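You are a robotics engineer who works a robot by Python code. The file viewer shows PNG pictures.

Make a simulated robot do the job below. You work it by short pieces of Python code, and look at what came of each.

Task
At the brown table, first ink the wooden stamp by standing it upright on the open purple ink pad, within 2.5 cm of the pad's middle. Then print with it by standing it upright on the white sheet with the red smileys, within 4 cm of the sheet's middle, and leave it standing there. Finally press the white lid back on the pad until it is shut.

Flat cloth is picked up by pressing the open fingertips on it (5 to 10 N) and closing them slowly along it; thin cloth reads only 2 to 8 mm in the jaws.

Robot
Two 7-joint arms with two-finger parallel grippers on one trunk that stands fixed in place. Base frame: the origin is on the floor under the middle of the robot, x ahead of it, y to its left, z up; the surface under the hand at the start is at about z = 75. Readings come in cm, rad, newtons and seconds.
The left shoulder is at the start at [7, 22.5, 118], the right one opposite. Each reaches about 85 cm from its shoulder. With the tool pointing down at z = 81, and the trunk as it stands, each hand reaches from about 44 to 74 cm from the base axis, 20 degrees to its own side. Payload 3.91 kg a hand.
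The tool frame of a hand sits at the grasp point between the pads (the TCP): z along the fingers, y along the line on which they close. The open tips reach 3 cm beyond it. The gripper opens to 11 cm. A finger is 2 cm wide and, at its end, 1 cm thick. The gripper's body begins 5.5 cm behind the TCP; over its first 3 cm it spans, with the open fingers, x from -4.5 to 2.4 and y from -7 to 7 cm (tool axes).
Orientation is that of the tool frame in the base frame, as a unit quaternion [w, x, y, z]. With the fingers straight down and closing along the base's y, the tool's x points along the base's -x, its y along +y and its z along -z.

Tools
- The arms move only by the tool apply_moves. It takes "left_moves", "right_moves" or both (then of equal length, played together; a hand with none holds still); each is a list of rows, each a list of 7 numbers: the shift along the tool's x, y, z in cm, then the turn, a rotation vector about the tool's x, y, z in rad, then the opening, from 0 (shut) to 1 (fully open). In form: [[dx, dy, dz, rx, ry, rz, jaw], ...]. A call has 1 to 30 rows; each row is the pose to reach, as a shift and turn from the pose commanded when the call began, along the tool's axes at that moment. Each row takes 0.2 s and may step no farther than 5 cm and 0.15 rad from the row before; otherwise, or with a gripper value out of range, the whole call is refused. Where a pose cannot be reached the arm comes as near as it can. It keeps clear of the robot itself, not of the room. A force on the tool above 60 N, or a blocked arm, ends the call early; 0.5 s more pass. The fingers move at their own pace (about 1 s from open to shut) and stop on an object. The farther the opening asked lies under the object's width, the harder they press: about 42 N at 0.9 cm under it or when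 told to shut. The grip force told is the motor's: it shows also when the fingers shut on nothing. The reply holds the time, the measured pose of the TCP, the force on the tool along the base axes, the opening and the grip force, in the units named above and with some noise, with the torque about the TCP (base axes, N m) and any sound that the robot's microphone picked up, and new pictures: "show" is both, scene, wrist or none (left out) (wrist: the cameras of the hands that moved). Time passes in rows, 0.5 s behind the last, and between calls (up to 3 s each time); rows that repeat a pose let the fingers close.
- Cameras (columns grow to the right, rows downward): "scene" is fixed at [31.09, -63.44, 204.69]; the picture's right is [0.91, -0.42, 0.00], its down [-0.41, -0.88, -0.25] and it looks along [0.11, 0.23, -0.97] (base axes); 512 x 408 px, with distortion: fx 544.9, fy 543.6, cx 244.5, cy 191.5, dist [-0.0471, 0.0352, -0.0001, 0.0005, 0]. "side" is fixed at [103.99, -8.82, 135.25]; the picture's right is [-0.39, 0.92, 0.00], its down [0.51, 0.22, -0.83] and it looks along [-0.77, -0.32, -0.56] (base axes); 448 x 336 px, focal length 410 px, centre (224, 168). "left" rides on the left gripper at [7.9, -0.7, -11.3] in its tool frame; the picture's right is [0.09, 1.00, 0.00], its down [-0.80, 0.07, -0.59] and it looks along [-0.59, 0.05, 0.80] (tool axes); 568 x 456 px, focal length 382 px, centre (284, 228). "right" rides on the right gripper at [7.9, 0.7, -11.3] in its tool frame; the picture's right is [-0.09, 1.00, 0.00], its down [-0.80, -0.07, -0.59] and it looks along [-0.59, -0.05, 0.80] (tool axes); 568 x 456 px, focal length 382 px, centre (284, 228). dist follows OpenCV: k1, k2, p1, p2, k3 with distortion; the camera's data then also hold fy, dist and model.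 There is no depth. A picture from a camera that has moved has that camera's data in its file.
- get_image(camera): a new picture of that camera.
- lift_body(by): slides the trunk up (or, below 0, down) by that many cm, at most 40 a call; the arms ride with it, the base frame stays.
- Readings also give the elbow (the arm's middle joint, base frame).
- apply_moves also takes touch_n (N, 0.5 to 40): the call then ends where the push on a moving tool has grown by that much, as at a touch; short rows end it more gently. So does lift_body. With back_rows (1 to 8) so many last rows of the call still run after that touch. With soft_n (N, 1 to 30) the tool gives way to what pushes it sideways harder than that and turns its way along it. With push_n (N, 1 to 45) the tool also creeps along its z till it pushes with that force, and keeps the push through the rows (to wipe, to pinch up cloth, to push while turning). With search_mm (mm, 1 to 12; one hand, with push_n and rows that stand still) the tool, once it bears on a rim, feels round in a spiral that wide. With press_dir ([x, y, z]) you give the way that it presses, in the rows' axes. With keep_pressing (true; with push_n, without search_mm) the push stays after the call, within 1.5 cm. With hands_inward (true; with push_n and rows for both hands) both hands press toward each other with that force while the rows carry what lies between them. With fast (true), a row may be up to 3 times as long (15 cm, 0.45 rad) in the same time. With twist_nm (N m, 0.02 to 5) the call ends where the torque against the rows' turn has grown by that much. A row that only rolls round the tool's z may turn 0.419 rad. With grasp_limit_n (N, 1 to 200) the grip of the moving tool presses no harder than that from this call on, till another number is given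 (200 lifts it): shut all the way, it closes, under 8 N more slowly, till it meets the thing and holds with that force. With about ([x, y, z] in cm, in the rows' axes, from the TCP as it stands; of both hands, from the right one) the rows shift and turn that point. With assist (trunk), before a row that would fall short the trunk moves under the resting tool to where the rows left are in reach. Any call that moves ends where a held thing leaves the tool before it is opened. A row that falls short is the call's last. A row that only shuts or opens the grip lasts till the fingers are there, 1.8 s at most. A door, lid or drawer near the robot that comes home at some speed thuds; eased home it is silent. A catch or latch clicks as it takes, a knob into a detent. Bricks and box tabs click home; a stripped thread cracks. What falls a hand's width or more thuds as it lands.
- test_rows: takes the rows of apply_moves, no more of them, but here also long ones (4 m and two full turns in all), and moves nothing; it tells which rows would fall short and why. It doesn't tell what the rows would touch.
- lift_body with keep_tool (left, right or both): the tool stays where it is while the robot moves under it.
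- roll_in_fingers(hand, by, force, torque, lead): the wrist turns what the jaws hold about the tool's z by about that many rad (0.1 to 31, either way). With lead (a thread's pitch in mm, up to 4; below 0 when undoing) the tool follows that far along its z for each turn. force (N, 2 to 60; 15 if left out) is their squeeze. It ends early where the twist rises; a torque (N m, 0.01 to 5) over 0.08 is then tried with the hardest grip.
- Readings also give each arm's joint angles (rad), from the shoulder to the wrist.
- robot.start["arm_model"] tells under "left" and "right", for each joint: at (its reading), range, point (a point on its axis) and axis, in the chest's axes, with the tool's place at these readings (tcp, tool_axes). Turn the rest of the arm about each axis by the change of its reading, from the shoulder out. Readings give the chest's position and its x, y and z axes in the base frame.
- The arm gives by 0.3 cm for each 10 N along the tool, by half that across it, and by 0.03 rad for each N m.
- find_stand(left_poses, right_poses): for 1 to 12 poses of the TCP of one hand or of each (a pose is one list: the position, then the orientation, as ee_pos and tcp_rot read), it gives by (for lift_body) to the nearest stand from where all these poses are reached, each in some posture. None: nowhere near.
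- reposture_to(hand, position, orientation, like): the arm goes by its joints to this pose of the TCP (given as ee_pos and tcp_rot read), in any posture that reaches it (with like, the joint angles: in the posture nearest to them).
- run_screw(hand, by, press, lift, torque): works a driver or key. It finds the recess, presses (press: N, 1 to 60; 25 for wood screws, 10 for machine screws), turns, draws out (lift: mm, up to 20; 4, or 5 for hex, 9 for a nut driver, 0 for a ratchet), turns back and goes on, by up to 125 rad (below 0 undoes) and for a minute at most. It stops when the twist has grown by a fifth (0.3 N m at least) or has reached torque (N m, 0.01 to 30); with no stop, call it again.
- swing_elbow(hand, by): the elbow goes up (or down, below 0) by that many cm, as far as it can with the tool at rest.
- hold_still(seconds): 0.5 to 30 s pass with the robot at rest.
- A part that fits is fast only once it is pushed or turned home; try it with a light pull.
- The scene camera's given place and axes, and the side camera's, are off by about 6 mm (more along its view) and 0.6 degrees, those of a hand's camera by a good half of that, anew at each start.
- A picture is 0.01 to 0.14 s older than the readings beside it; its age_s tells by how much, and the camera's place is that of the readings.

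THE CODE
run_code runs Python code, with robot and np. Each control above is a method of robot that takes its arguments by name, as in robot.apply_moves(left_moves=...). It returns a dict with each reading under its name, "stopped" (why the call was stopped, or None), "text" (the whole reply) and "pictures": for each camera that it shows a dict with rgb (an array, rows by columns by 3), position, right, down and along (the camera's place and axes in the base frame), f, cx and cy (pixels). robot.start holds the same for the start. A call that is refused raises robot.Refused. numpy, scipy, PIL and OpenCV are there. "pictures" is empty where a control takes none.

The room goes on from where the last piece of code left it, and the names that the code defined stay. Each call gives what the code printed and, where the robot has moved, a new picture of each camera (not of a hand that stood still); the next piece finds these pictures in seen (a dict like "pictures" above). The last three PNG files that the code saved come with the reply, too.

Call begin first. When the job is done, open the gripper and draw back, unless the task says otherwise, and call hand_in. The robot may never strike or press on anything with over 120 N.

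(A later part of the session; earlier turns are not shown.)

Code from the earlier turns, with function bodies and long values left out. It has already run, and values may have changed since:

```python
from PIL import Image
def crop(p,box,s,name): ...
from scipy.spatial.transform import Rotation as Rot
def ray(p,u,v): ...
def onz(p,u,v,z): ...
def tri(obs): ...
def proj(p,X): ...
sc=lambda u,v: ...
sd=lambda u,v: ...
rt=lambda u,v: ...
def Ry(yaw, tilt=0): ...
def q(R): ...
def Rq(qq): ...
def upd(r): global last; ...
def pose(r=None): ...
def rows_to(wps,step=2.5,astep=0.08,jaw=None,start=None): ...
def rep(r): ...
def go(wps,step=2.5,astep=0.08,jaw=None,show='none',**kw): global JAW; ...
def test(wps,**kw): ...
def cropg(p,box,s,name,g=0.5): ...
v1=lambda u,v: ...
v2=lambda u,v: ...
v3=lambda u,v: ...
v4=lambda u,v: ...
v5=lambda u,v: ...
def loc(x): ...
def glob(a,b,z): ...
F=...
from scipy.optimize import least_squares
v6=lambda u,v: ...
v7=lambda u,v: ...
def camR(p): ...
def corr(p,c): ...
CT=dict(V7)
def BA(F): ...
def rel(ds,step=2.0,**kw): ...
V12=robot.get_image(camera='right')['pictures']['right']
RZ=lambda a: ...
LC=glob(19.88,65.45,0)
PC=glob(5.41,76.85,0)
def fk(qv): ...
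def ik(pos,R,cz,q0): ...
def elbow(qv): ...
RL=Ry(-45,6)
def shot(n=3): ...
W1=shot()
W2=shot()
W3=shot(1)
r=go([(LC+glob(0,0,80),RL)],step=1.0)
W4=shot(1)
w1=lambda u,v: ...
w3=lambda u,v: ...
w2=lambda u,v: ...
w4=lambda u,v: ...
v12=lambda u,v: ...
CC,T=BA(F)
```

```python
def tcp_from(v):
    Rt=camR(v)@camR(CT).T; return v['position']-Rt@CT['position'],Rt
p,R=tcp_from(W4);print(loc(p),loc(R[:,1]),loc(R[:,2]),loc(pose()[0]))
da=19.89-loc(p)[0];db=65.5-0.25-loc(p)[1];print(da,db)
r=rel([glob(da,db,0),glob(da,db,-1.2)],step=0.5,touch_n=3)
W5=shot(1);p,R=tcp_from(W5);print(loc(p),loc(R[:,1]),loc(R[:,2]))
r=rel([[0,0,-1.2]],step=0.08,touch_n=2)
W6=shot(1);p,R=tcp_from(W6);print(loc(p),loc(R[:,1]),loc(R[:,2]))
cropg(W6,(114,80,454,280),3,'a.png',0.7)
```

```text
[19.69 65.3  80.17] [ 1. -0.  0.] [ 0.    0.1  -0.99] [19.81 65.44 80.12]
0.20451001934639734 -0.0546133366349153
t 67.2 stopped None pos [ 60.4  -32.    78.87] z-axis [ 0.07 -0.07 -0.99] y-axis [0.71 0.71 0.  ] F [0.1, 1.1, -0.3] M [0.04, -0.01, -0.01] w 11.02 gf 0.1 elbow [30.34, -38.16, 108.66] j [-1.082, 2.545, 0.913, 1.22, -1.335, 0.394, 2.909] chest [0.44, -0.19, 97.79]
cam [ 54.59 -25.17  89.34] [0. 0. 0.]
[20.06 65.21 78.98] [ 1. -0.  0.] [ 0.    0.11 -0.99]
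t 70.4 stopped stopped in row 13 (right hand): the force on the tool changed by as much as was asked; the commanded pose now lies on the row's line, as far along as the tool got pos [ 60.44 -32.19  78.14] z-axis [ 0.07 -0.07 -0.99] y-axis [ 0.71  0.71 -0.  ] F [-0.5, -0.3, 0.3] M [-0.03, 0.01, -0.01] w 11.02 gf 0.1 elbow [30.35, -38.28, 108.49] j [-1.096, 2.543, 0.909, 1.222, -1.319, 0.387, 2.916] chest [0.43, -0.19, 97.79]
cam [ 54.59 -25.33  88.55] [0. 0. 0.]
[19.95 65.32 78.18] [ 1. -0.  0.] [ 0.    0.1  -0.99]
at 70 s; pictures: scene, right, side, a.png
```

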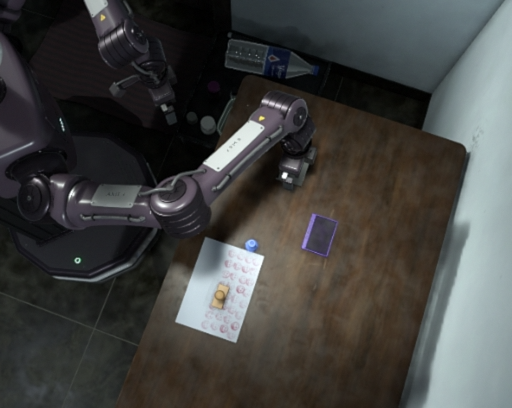

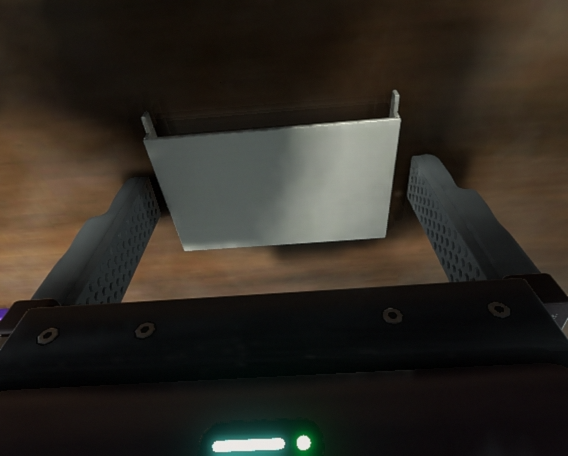

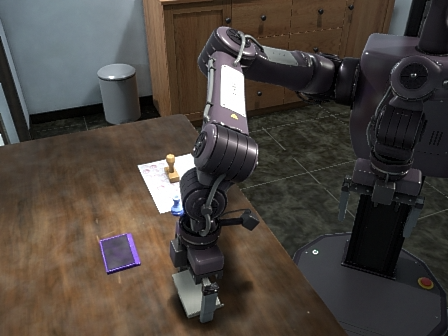

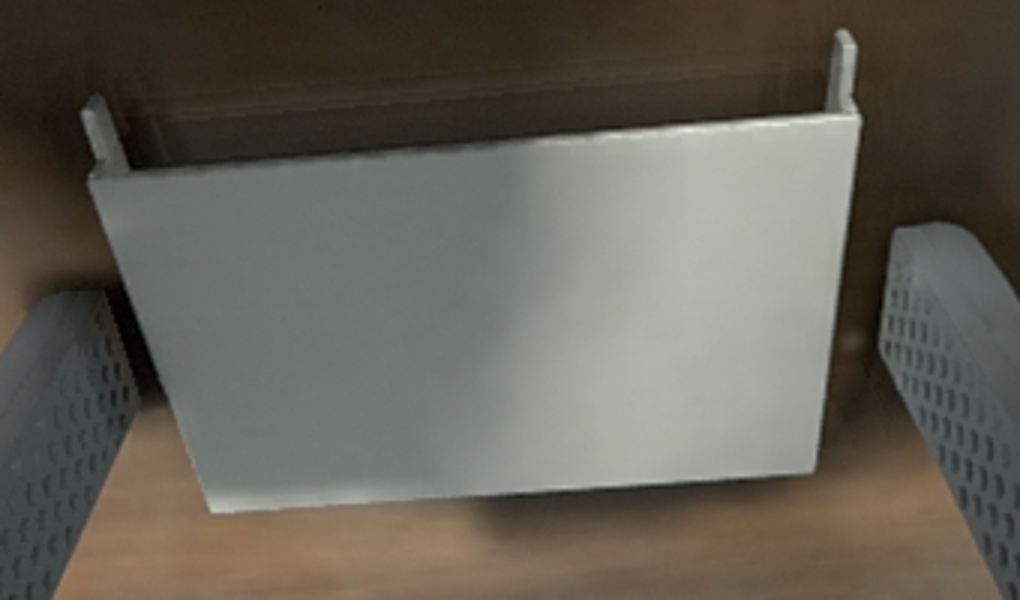

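```python
r=rel([glob(-0.08,0,0.15)])
r=upd(robot.apply_moves(right_moves=[[0,0,0,0,0,0,0.0]]*2,grasp_limit_n=18));rep(r);JAW=0.0
W7=shot(1);PL,_=pose();print(loc(tcp_from(W7)[0]))
cropg(W7,(114,80,454,280),3,'a.png',0.7)
r=rel([[0,0,1],[0,0,3]],step=0.7)
W8=shot(1);cropg(W8,(114,80,454,280),3,'b.png',0.7)
```

```text
t 71.0 stopped None pos [ 60.39 -32.06  78.3 ] z-axis [ 0.08 -0.07 -0.99] y-axis [0.71 0.71 0.  ] F [-0.1, 0.1, -0.4] M [-0.03, 0.01, 0.02] w 11.02 gf 0.1 elbow [30.39, -38.02, 108.54] j [-1.079, 2.55, 0.878, 1.23, -1.299, 0.407, 2.929] chest [0.42, 0.06, 97.85]
t 72.5 stopped None pos [ 60.38 -32.1   78.35] z-axis [ 0.07 -0.07 -0.99] y-axis [0.71 0.71 0.  ] F [0.5, 1.1, -0.2] M [-0.02, 0.03, -0.01] w 9.38 gf 15.5 elbow [30.42, -37.85, 109.08] j [-1.079, 2.548, 0.878, 1.23, -1.299, 0.41, 2.927] chest [0.44, 0.05, 97.84]
cam [ 54.51 -25.27  88.76] [0. 0. 0.]
[19.93 65.19 78.37]
t 74.0 stopped None pos [ 60.4  -32.12  81.12] z-axis [ 0.07 -0.07 -0.99] y-axis [0.71 0.71 0.  ] F [-0.4, -0.3, 0.9] M [0.04, 0.01, -0.01] w 9.38 gf 15.2 elbow [29.92, -37.85, 109.41] j [-1.056, 2.548, 0.935, 1.197, -1.389, 0.408, 2.878] chest [0.48, -0.03, 97.78]
cam [ 54.63 -25.35  91.59] [0. 0. 0.]
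at 74 s; pictures: scene, right, side, a.png, b.png
```

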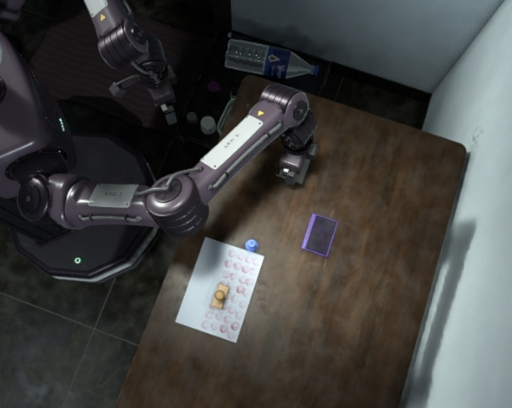

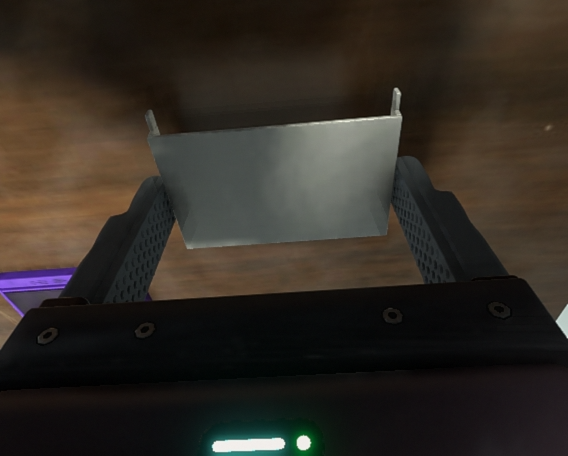

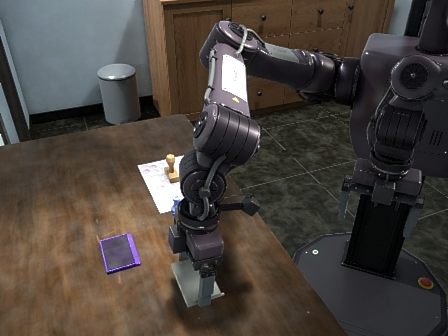

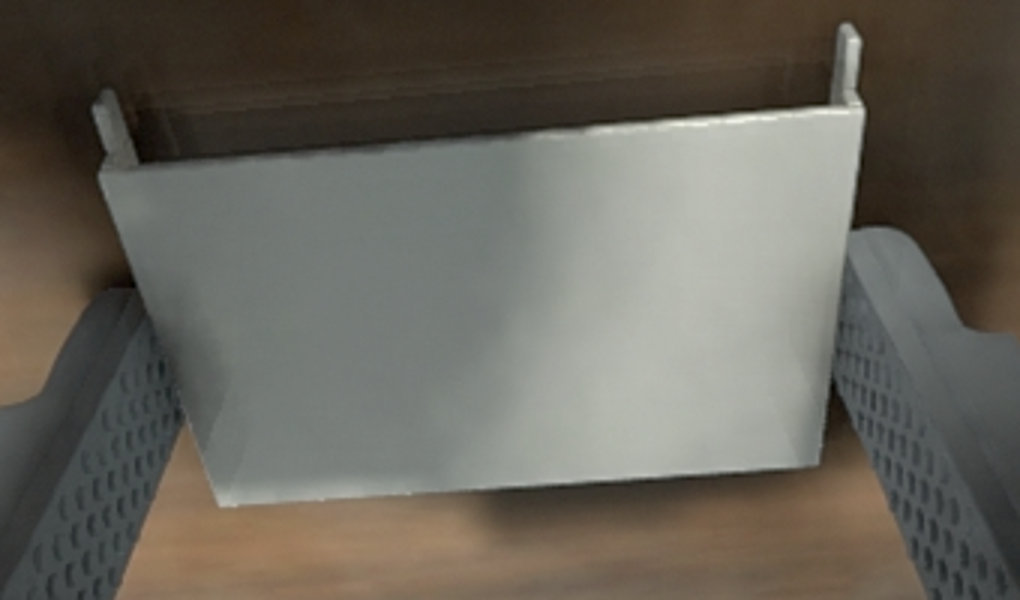

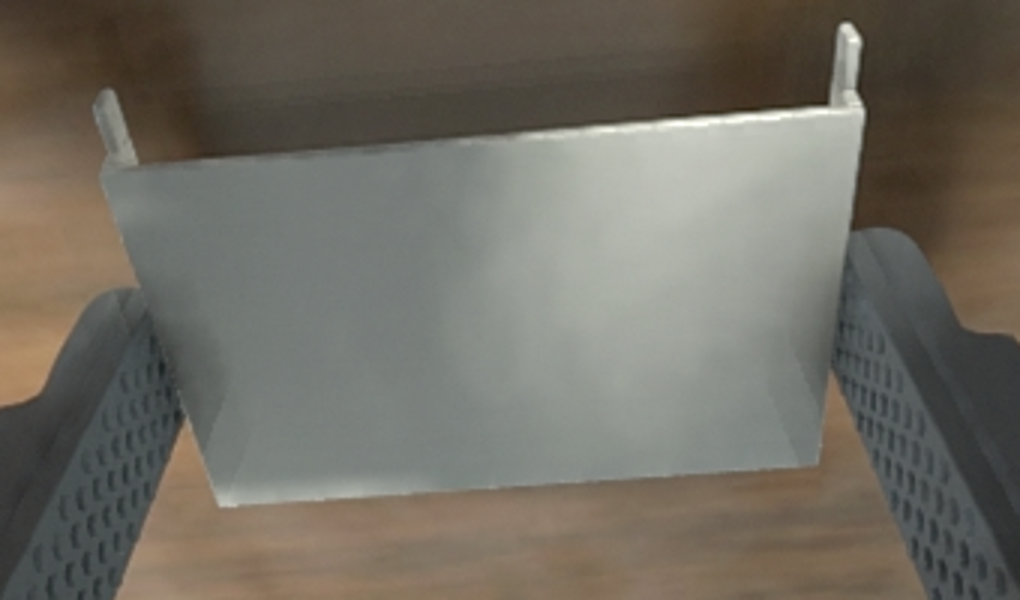

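```python
r=rel([glob(-14.55,11.4,0.3),glob(-14.55,11.4,-1.0)],step=1.5)
W9=shot(1);p,R=tcp_from(W9);print(loc(p),R[:,1]@glob(0,1,0),loc(R[:,2]))
cropg(W9,(124,50,424,270),4,'a.png',0.7)
crop(robot.get_image(camera='side')['pictures']['side'],(80,205,160,285),10,'b.png')
```

```text
t 77.3 stopped None pos [ 58.07 -50.52  80.41] z-axis [ 0.07 -0.07 -0.99] y-axis [0.71 0.71 0.  ] F [0.2, -0.2, -0.1] M [0.01, 0.01, 0.03] w 9.38 gf 16.2 elbow [27.13, -41.4, 109.81] j [-0.951, 2.421, 0.522, 1.002, -1.223, 0.618, 2.538] chest [0.29, -0.25, 97.79]
cam [ 52.25 -43.67  90.81] [0. 0. 0.]
[ 5.34 76.63 80.44] -0.003708062707906856 [ 0.    0.1  -0.99]
at 77 s; pictures: scene, right, side, a.png, b.png
```

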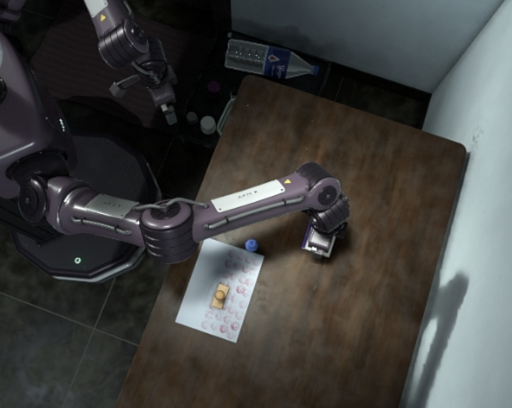

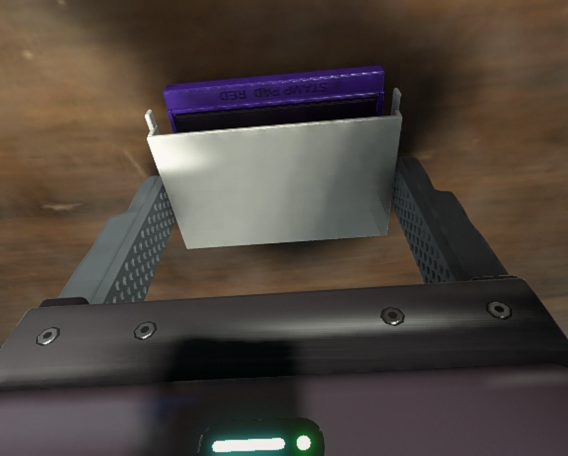

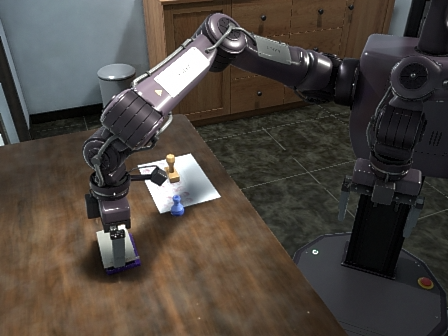

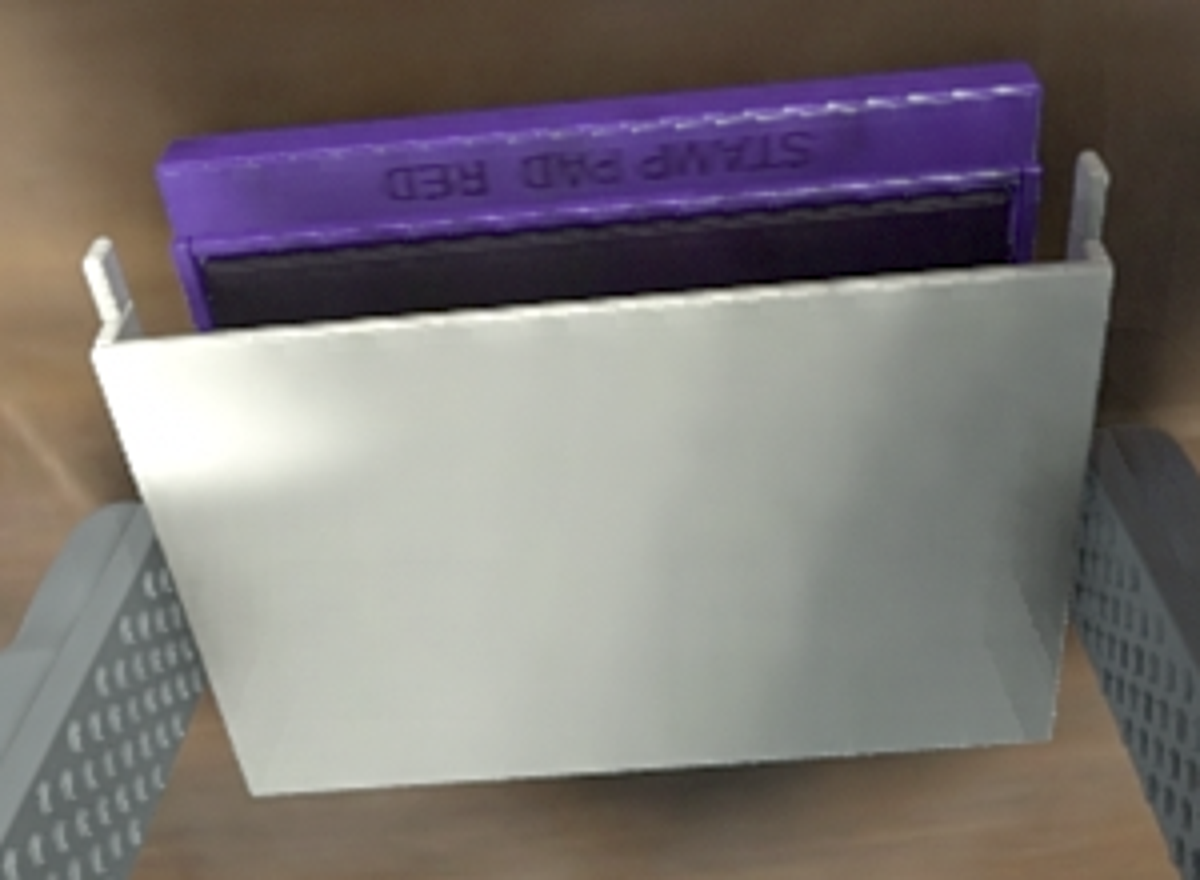

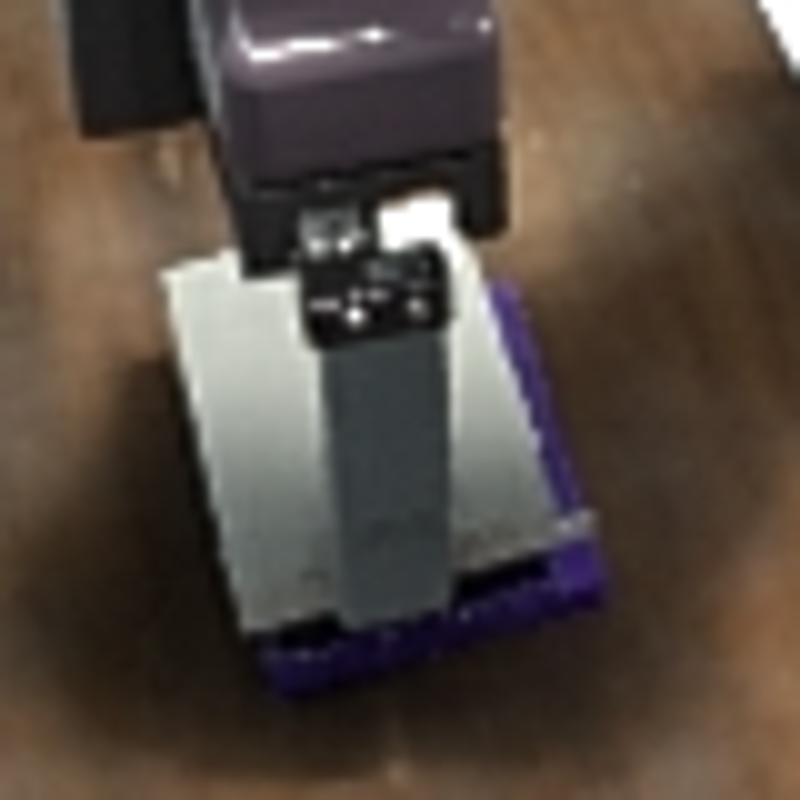

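```python
def fit(v,pts,obs,free_z=True,z0=0,tilt=False):
    c=corr(v,CC);pts=np.array(pts,float);obs=np.array(obs,float)
    def f(x):
        Rm=Rot.from_euler('xyz',[x[4],x[5],x[3]],degrees=True).as_matrix()
        X=pts@Rm.T+x[:3]
        return np.concatenate([(proj(c,glob(*Xi))-o) for Xi,o in zip(X,obs)]+[[0 if free_z else 50*(x[2]-z0)],x[4:]*(0.01 if tilt else 50)])
    s=least_squares(f,[5.3,76.5,z0,0,0,0]);return s.x,np.abs(s.fun).max()
LIDP=[[-4.755,-5.93,0],[4.755,-5.93,0],[-4.755,0,0],[4.755,0,0]]   # origin: middle of far top edge
PADP=[[-4.52,-5.665,0],[4.52,-5.665,0],[-4.53,-6.33,-0.34],[4.53,-6.33,-0.34],[-4.47,-6.425,-0.85],[4.47,-6.425,-0.85]]
c9=lambda u,v:(124+u/4-.5,50+v/4-.5)
LO=[c9(91,353),c9(1113,266),c9(251,796),c9(1051,739)]
PO=[c9(173,241),c9(1041,167),c9(156,168),c9(1043,88),c9(172,141),c9(1028,62)]
print('lid',fit(W9,LIDP,LO,True,77.9),fit(W9,LIDP,LO,False,77.88),fit(W9,LIDP,LO,True,77.9,True))
print('pad',fit(W9,PADP,PO,True,75.7),fit(W9,PADP,PO,False,75.73))
c2=lambda u,v:(144+u/4-.5,60+v/4-.5)
print('padW2',fit(W2,PADP+[[-4.535,0,0],[4.535,0,0]],[c2(65,226),c2(949,149),c2(51,152),c2(951,68),c2(66,120),c2(936,41),c2(196,641),c2(911,591)],True,75.7,True))
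```

```text
lid (array([ 5.34, 79.87, 77.92, -0.19, -0.  ,  0.  ]), np.float64(0.2491290222830287)) (array([ 5.34, 79.89, 77.88, -0.19, -0.  ,  0.  ]), np.float64(0.42841768610824715)) (array([ 5.34, 79.87, 77.91, -0.05, -0.  ,  0.32]), np.float64(0.09459583353867629))
pad (array([ 5.39, 79.58, 75.7 , -0.16,  0.  , -0.  ]), np.float64(0.5799090178172719)) (array([ 5.39, 79.57, 75.73, -0.16,  0.  , -0.  ]), np.float64(0.7341949088022375))
padW2 (array([ 5.25, 79.54, 75.73, -0.06,  0.2 ,  0.25]), np.float64(0.5564608158374256))
at 77 s; pictures: none, as the robot has not moved
```

```python
r=rel([glob(0.05,0,-1.0)],step=0.15,touch_n=2.5)
W10=shot(1);p,R=tcp_from(W10);print(loc(p))
cropg(W10,(124,50,424,270),4,'a.png',0.7)
cropg(W10,(135,85,195,145),12,'b.png',0.7);cropg(W10,(360,65,420,125),12,'c.png',0.7)
```

```text
t 79.0 stopped None pos [ 58.35 -50.28  79.6 ] z-axis [ 0.07 -0.07 -0.99] y-axis [0.71 0.71 0.  ] F [0.5, 0.4, -0.6] M [0.01, -0.01, -0.01] w 9.38 gf 15.6 elbow [27.09, -41.39, 109.45] j [-0.974, 2.417, 0.531, 1.005, -1.204, 0.606, 2.553] chest [0.3, -0.25, 97.79]
cam [ 52.5  -43.51  89.91] [0. 0. 0.]
[ 5.65 76.67 79.52]
at 79 s; pictures: scene, right, side, a.png, b.png, c.png
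```

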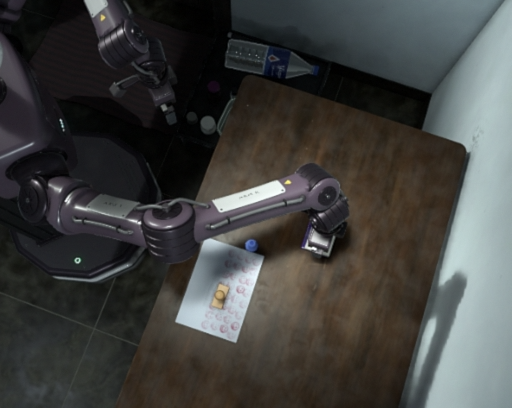

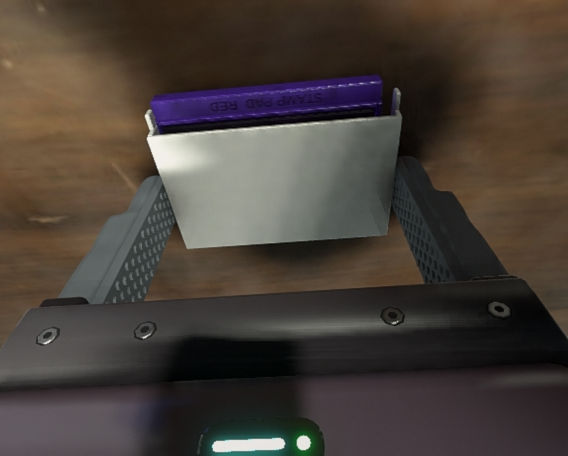

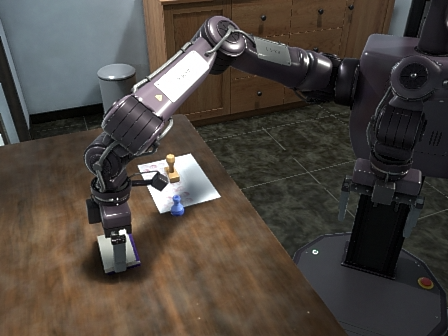

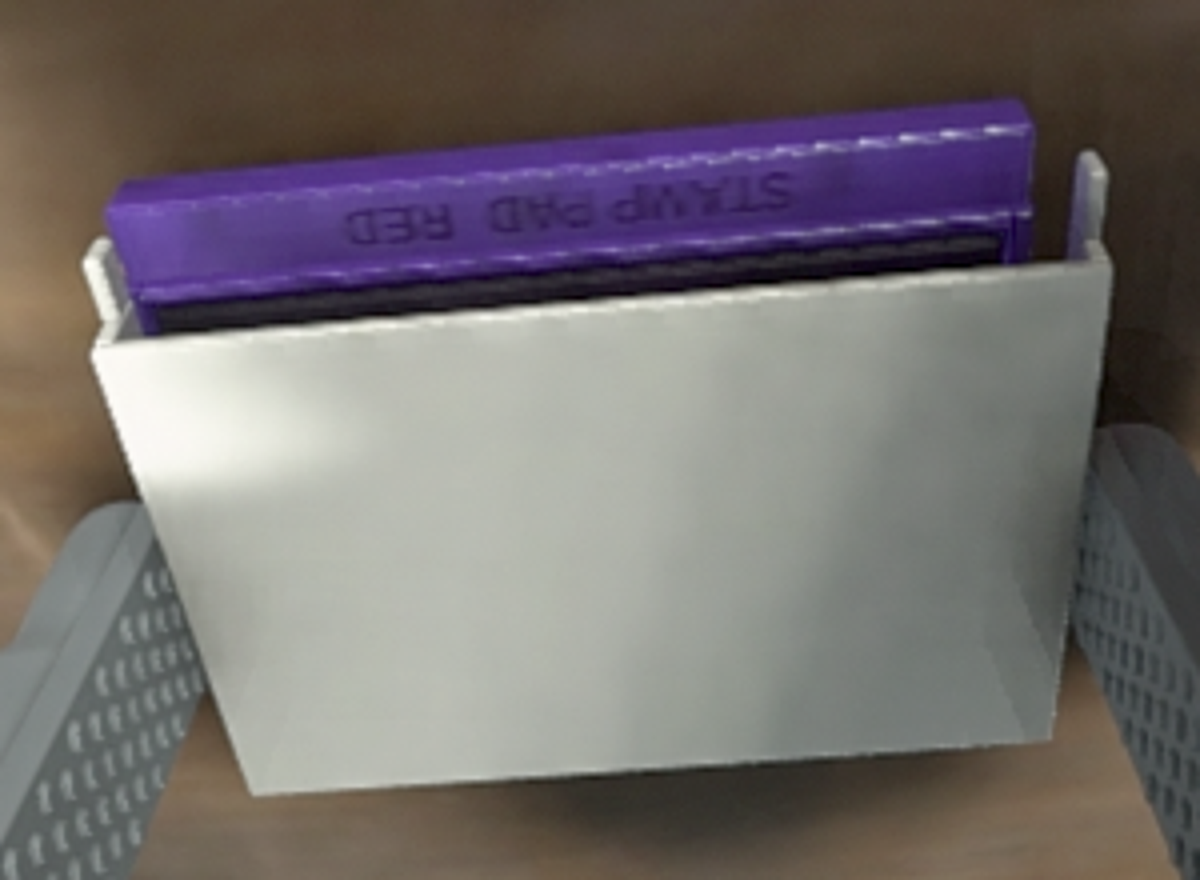

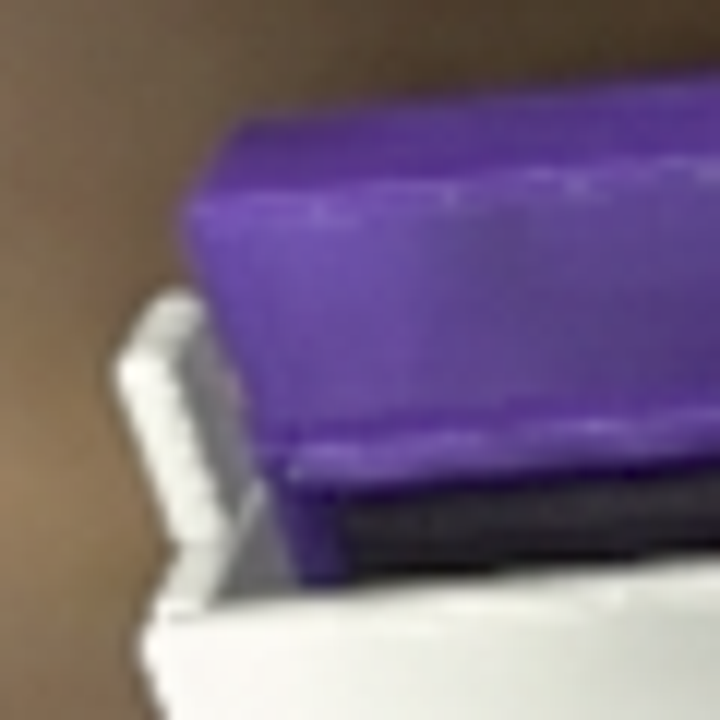

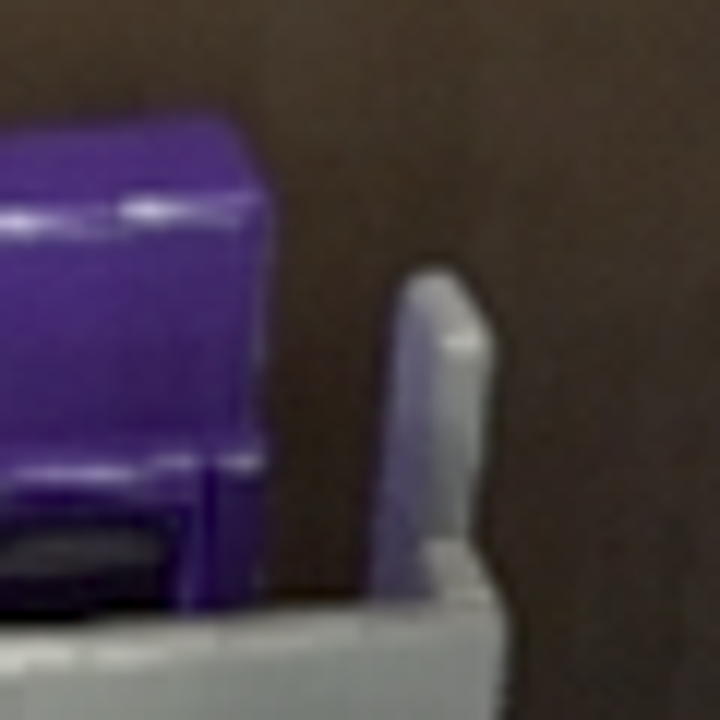

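```python
PO=[(135+250/12-.5,85+445/12-.5),(360+266/12-.5,65+455/12-.5),(135+180/12-.5,85+210/12-.5),(360+274/12-.5,65+195/12-.5),(135+238/12-.5,85+122/12-.5),(360+228/12-.5,65+115/12-.5)]
l=fit(W10,LIDP,LO,True,77)[0];pd=fit(W10,PADP,PO,True,75.7)[0];print(l,pd,l-pd)
da=pd[0]-l[0]
r=rel([glob(da*0.8,0,0)])
W11=shot(1);p,R=tcp_from(W11);print(loc(p))
def look(W):
    a=(255*(W['rgb']/255.)**0.7).astype(np.uint8)
    L=Image.fromarray(a).crop((135,85,195,145)).resize((720,720),Image.BICUBIC);Rr=Image.fromarray(a).crop((360,65,420,125)).resize((720,720),Image.BICUBIC)
    im=Image.new('RGB',(1440,720));im.paste(L,(0,0));im.paste(Rr,(720,0));im.save('b.png')
look(W11)
```

```text
[ 5.66 79.9  76.99 -0.1  -0.    0.  ] [ 5.45 79.6  75.76 -0.15 -0.   -0.  ] [ 0.22  0.3   1.22  0.05 -0.    0.  ]
t 79.4 stopped None pos [ 58.12 -50.48  79.3 ] z-axis [ 0.07 -0.07 -0.99] y-axis [0.71 0.71 0.  ] F [0.1, 0.3, -0.3] M [0.01, -0.02, -0.01] w 9.38 gf 15.6 elbow [26.89, -41.87, 109.32] j [-0.97, 2.412, 0.529, 1.007, -1.204, 0.604, 2.55] chest [0.29, -0.26, 97.79]
cam [ 52.25 -43.69  89.76] [0. 0. 0.]
[ 5.31 76.6  79.36]
at 79 s; pictures: scene, side, b.png
```

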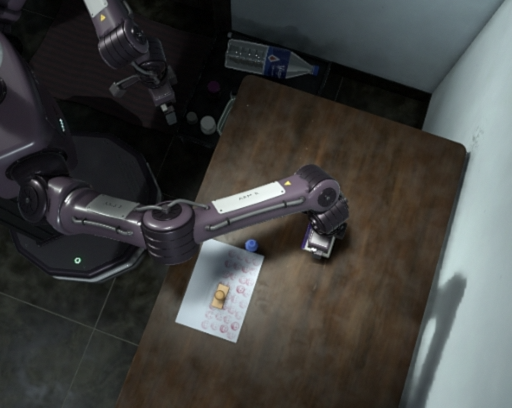

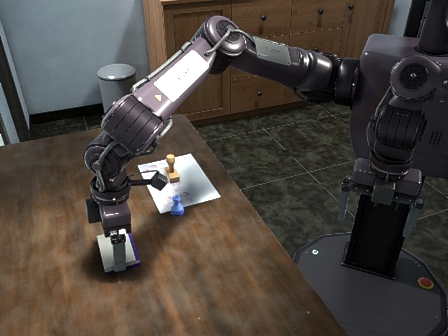

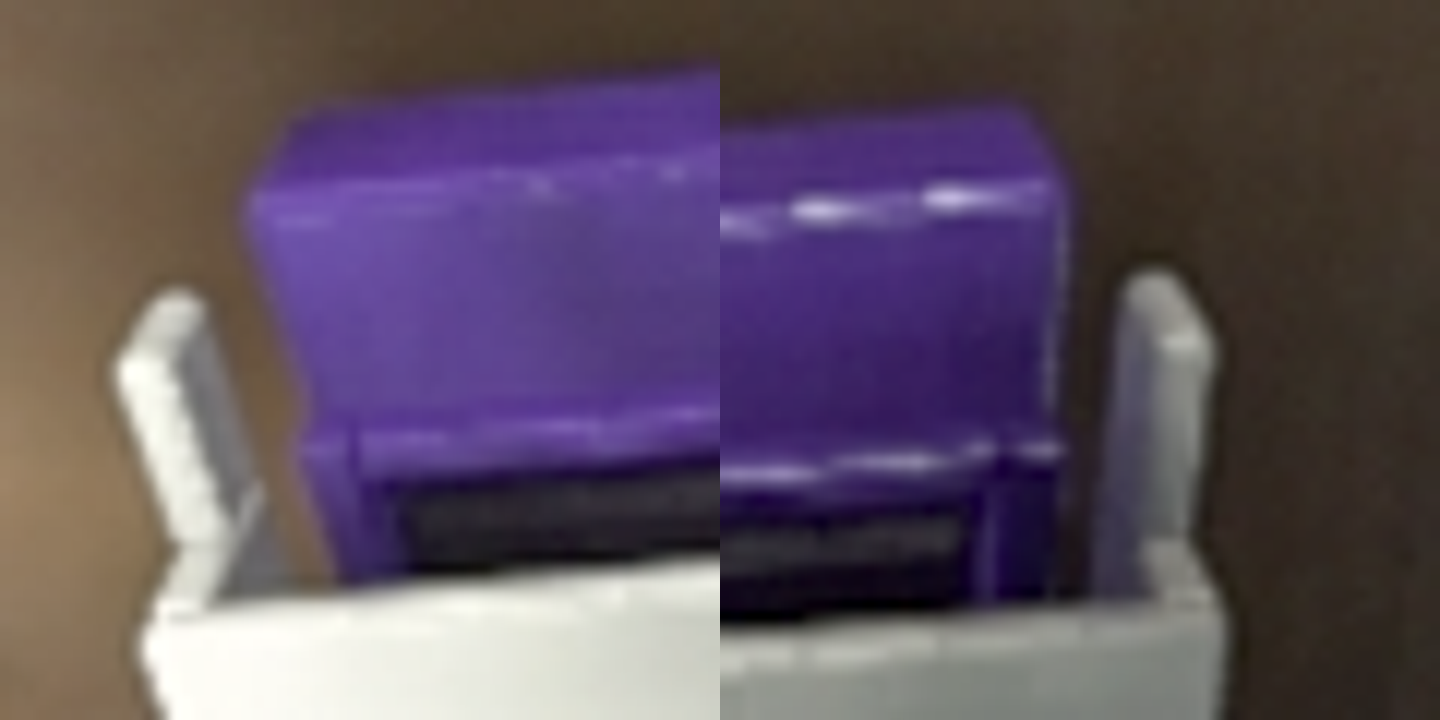

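```python
r=rel([[0,0,-0.4]],step=0.05,touch_n=3)
print(r['text'])
W12=shot(1);p,R=tcp_from(W12);print(loc(p));look(W12)
```

```text
t 81.7 stopped None pos [ 58.   -50.55  78.85] z-axis [ 0.07 -0.07 -0.99] y-axis [0.71 0.71 0.  ] F [0.0, -0.1, 0.3] M [-0.01, 0.01, 0.0] w 9.38 gf 15.8 elbow [26.83, -41.94, 109.26] j [-0.977, 2.407, 0.532, 1.014, -1.196, 0.595, 2.557] chest [0.29, -0.25, 97.79]
clock: 81.7
left_ee_pos: [37.29, -4.81, 84.31]
left_tcp_rot: [-0.001, 0.0, 1.0, 0.001]
left_contact_force: [0.6, 0.1, 0.1]
left_moment: [0.0, 0.0, 0.0]
left_gripper_width: 11.01
left_gripper_force: 0.1
left_joint angles: [2.129, 0.124, -1.691, 1.813, -1.384, 0.524, -3.005]
left_elbow: [32.41, 24.23, 113.43]
right_ee_pos: [58.0, -50.55, 78.85]
right_tcp_rot: [0.047, 0.382, 0.923, -0.018]
right_contact_force: [0.0, -0.1, 0.3]
right_moment: [-0.01, 0.01, 0.0]
right_gripper_width: 9.38
right_gripper_force: 15.8
right_joint angles: [-0.977, 2.407, 0.532, 1.014, -1.196, 0.595, 2.557]
right_elbow: [26.83, -41.94, 109.26]
right joints allow a turn about the tool's z of: [0.524, -5.76]
trunk travel left (down, up): [-47.4, 46.6]
chest position: [0.29, -0.25, 97.79]
chest axes: [[1.0, 0.0, -0.0043], [0.0, 1.0, 0.0021], [0.0043, -0.0021, 1.0]]
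cam [ 52.28 -43.57  89.29] [0. 0. 0.]
[ 5.41 76.56 78.9 ]
at 82 s; pictures: scene, right, side, b.png
```

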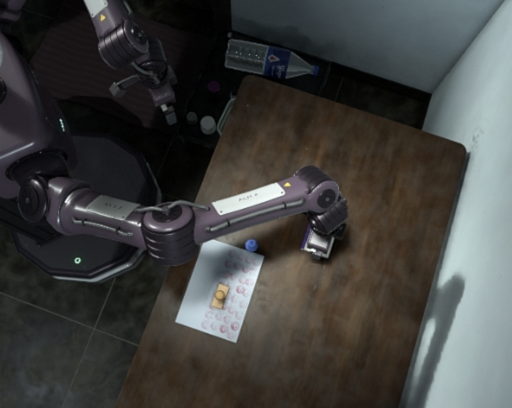

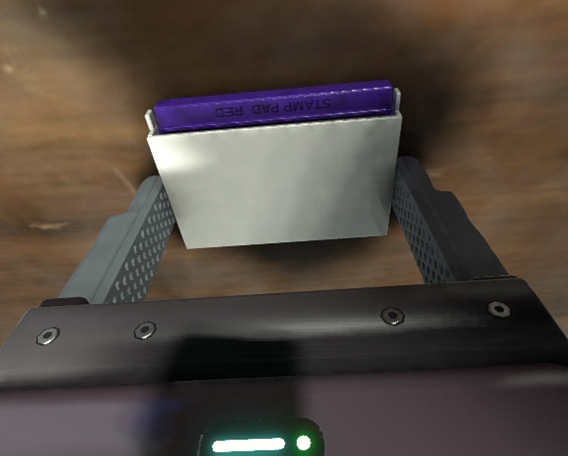

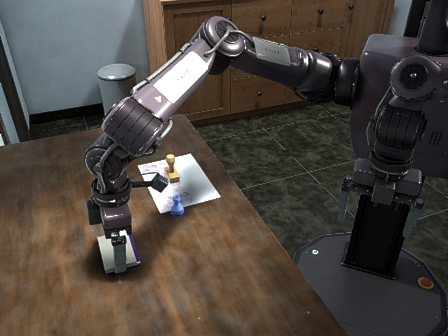

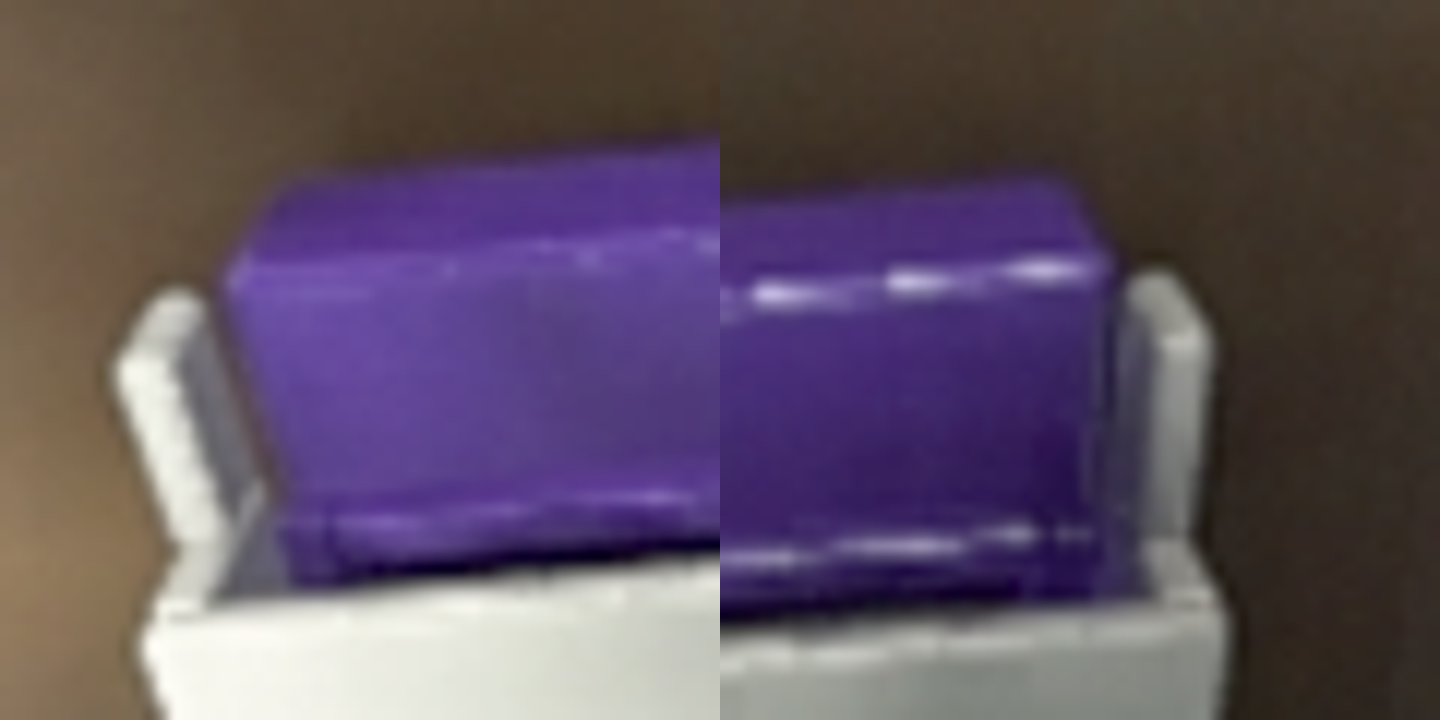

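```python
def rel_fit(W,pts):
    PO=[((135+u/12-.5,85+v/12-.5) if u<720 else (360+(u-720)/12-.5,65+v/12-.5)) for u,v in pts]
    l=fit(W,LIDP,LO,True,77)[0];pd=fit(W,PADP,PO,True,75.7)[0];print(l,pd,l-pd)
rel_fit(W12,[(278,520),(1105,530),(222,280),(1115,262),(282,188),(1062,178)])
r=rel([[0,0,-0.8]],step=0.05,touch_n=5)
print([l for l in r['text'].split('\n') if 'left' not in l])
W13=shot(1);p,R=tcp_from(W13);print(loc(p));look(W13)
```

```text
[ 5.4  79.79 76.37 -0.06 -0.    0.  ] [ 5.44 79.5  75.71 -0.04 -0.   -0.  ] [-0.03  0.29  0.67 -0.02 -0.    0.  ]
t 85.6 stopped stopped in row 16 (right hand): the force on the tool changed by as much as was asked; the commanded pose now lies on the row's line, as far along as the tool got pos [ 57.92 -50.47  78.33] z-axis [ 0.07 -0.07 -0.99] y-axis [0.71 0.71 0.  ] F [0.7, 1.0, 1.3] M [0.0, 0.06, 0.0] w 9.38 gf 15.2 elbow [26.86, -41.84, 109.06] j [-0.984, 2.402, 0.534, 1.019, -1.187, 0.59, 2.562] chest [0.28, -0.23, 97.78]
['clock: 85.6', 'right_ee_pos: [57.92, -50.47, 78.33]', 'right_tcp_rot: [0.047, 0.382, 0.923, -0.019]', 'right_contact_force: [0.7, 1.0, 1.3]', 'right_moment: [0.0, 0.06, 0.0]', 'right_gripper_width: 9.38', 'right_gripper_force: 15.2', 'right_joint angles: [-0.984, 2.402, 0.534, 1.019, -1.187, 0.59, 2.562]', 'right_elbow: [26.86, -41.84, 109.06]', "right joints allow a turn about the tool's z of: [0.524, -5.76]", 'chest position: [0.28, -0.23, 97.78]', 'chest axes: [[1.0, 0.0, -0.0042], [0.0, 1.0, 0.0018], [0.0042, -0.0018, 1.0]]', "stopped in row 16 (right hand): the force on the tool changed by as much as was asked; the commanded pose now lies on the row's line, as far along as the tool got"]
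cam [ 52.21 -43.74  88.94] [0. 0. 0.]
[ 5.23 76.62 78.55]
at 86 s; pictures: scene, right, side, b.png
```

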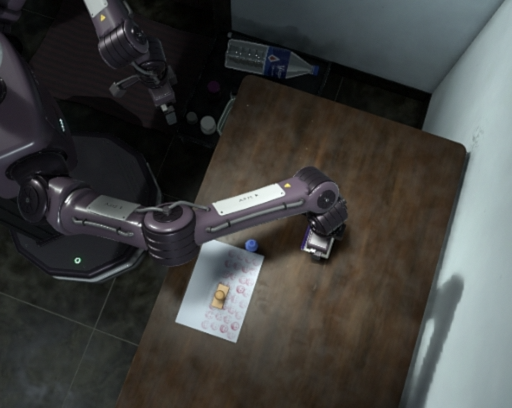

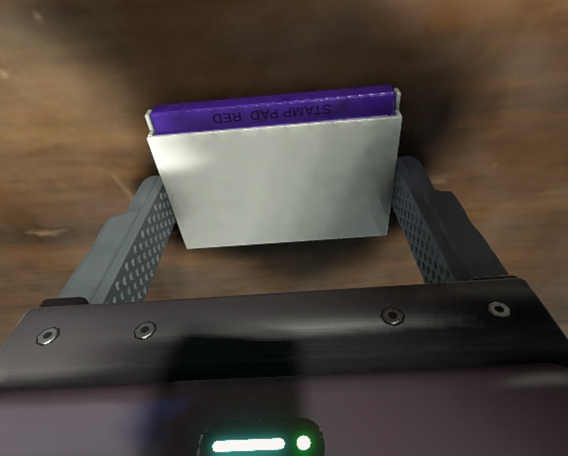

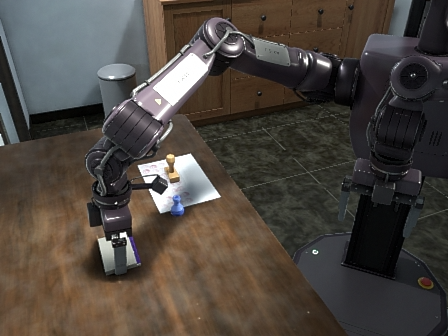

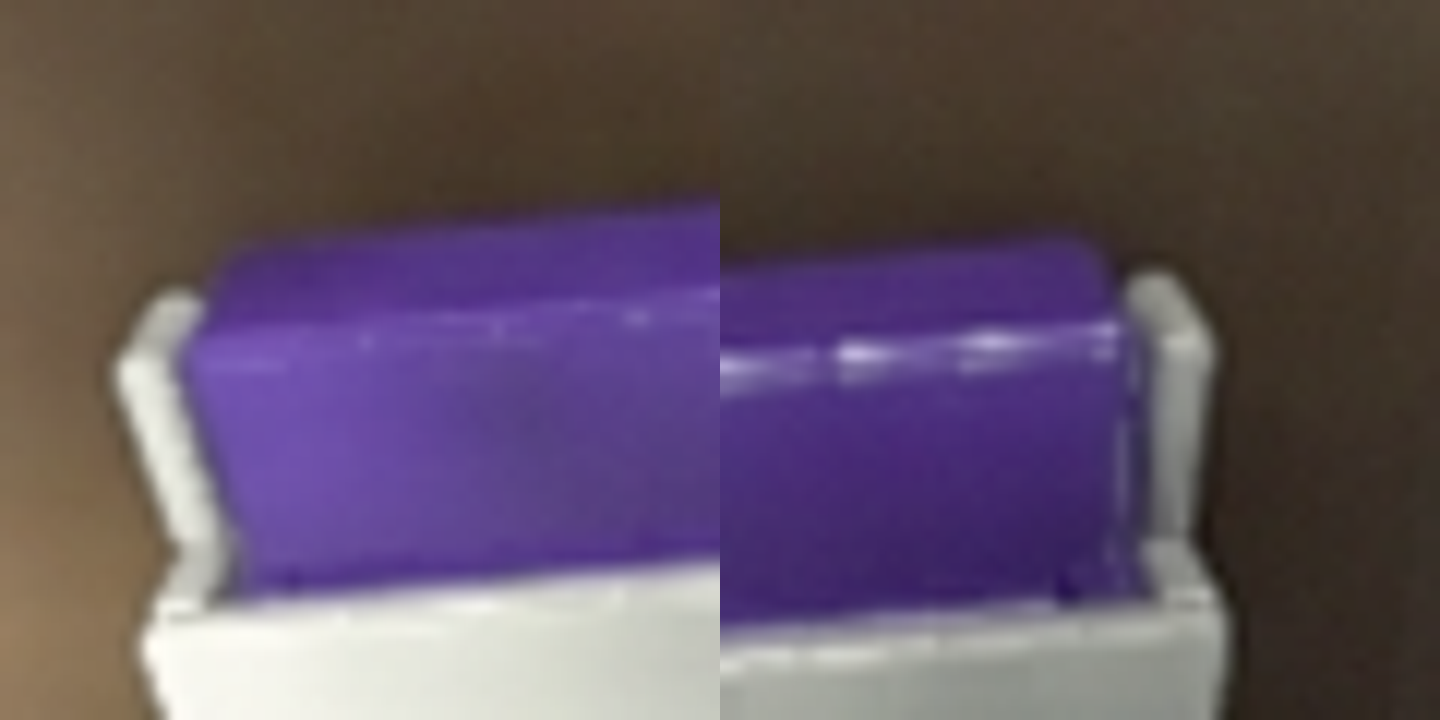

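```python
def extra(r): print([l for l in r['text'].split('\n') if not l.startswith(('left','right_','chest','trunk','right joints'))])
p,R=pose();dn=[float(x) for x in R.T@np.array([0,0,-1.])]
r=upd(robot.apply_moves(right_moves=[[0,0,0,0,0,0,0.0]]*12,push_n=12,press_dir=dn));rep(r);extra(r)
W14=shot(1);look(W14)
```

```text
t 88.2 stopped None pos [ 57.94 -50.47  78.3 ] z-axis [ 0.08 -0.07 -0.99] y-axis [0.71 0.71 0.  ] F [-1.6, 0.3, 12.2] M [-0.03, 0.12, -0.02] w 9.38 gf 16.0 elbow [27.24, -41.87, 108.69] j [-0.991, 2.405, 0.534, 1.011, -1.183, 0.592, 2.562] chest [0.31, -0.05, 97.73]
['clock: 88.2', 'heard: snap']
cam [ 52.13 -43.68  88.8 ] [0. 0. 0.]
at 88 s; pictures: scene, side, b.png
```

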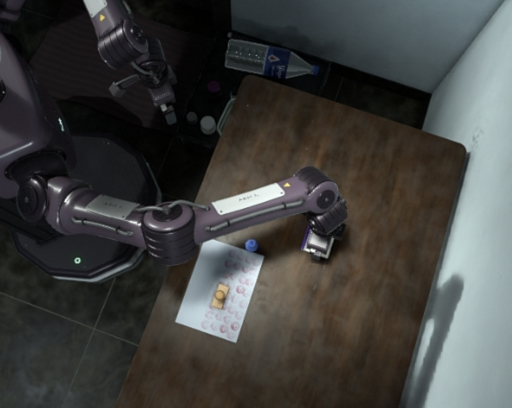

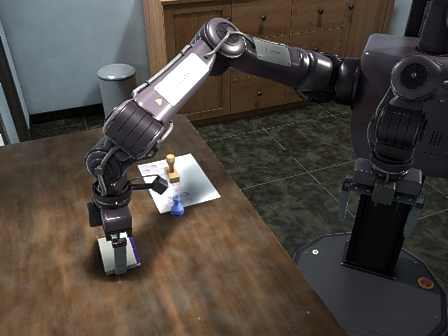

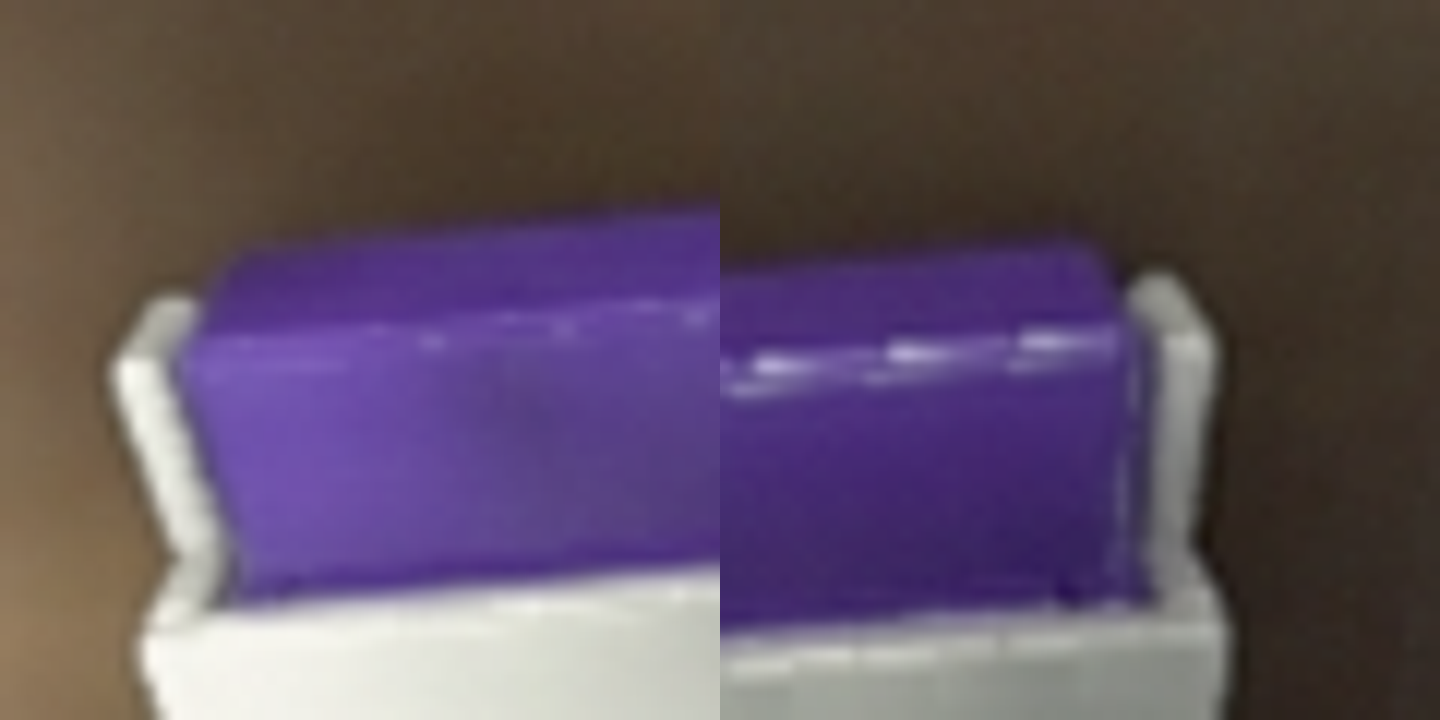

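```python
r=upd(robot.hold_still(seconds=0.5));rep(r);extra(r)
if r['right_contact_force'][2]>4:
    r=rel([[0,0,0.03*(r['right_contact_force'][2]-2)]],step=0.1);extra(r)
r=upd(robot.apply_moves(right_moves=[[0,0,0,0,0,0,1.0]]*3));rep(r);extra(r);JAW=1.0
r=rel([[0,0,1.5]],step=0.5);extra(r)
r=rel([glob(0,-3,3)],step=1.5);extra(r)
W15=shot(1);cropg(W15,(164,70,404,250),5,'a.png',0.7)
```

```text
t 88.7 stopped None pos [ 57.94 -50.47  78.3 ] z-axis [ 0.08 -0.07 -0.99] y-axis [0.71 0.71 0.  ] F [-1.2, -0.8, 10.5] M [-0.05, 0.14, 0.04] w 9.38 gf 16.0 elbow [26.85, -42.06, 109.2] j [-0.99, 2.402, 0.534, 1.016, -1.183, 0.588, 2.564] chest [0.35, -0.07, 97.73]
['clock: 88.7']
t 89.5 stopped None pos [ 57.94 -50.47  78.3 ] z-axis [ 0.08 -0.07 -0.99] y-axis [0.71 0.71 0.  ] F [0.6, 1.3, 7.4] M [-0.07, 0.03, -0.03] w 9.38 gf 15.8 elbow [26.85, -42.06, 109.2] j [-0.986, 2.402, 0.534, 1.019, -1.185, 0.586, 2.564] chest [0.31, -0.19, 97.69]
['clock: 89.5']
t 91.1 stopped None pos [ 58.09 -50.52  78.47] z-axis [ 0.07 -0.07 -0.99] y-axis [0.71 0.71 0.  ] F [0.2, 0.0, -0.5] M [-0.04, 0.0, 0.01] w 10.98 gf 0.0 elbow [26.85, -42.06, 109.2] j [-0.984, 2.402, 0.534, 1.019, -1.187, 0.588, 2.564] chest [0.43, -0.14, 97.77]
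['clock: 91.1']
t 92.0 stopped None pos [ 57.91 -50.47  79.56] z-axis [ 0.08 -0.07 -0.99] y-axis [0.71 0.71 0.  ] F [-0.7, -0.5, -0.2] M [-0.01, -0.02, -0.05] w 10.98 gf 0.0 elbow [27.03, -41.9, 109.72] j [-0.96, 2.407, 0.527, 1.018, -1.208, 0.6, 2.55] chest [0.43, -0.13, 97.77]
['clock: 92.0']
t 93.1 stopped None pos [ 56.01 -48.28  82.74] z-axis [ 0.07 -0.07 -0.99] y-axis [0.71 0.71 0.  ] F [-0.6, -0.8, -0.1] M [0.0, 0.01, -0.01] w 10.98 gf 0.1 elbow [24.2, -42.79, 111.75] j [-0.826, 2.365, 0.541, 1.169, -1.288, 0.55, 2.588] chest [0.41, -0.12, 97.77]
['clock: 93.1']
cam [ 50.09 -41.57  92.98] [0. 0. 0.]
at 93 s; pictures: scene, right, side, a.png
```

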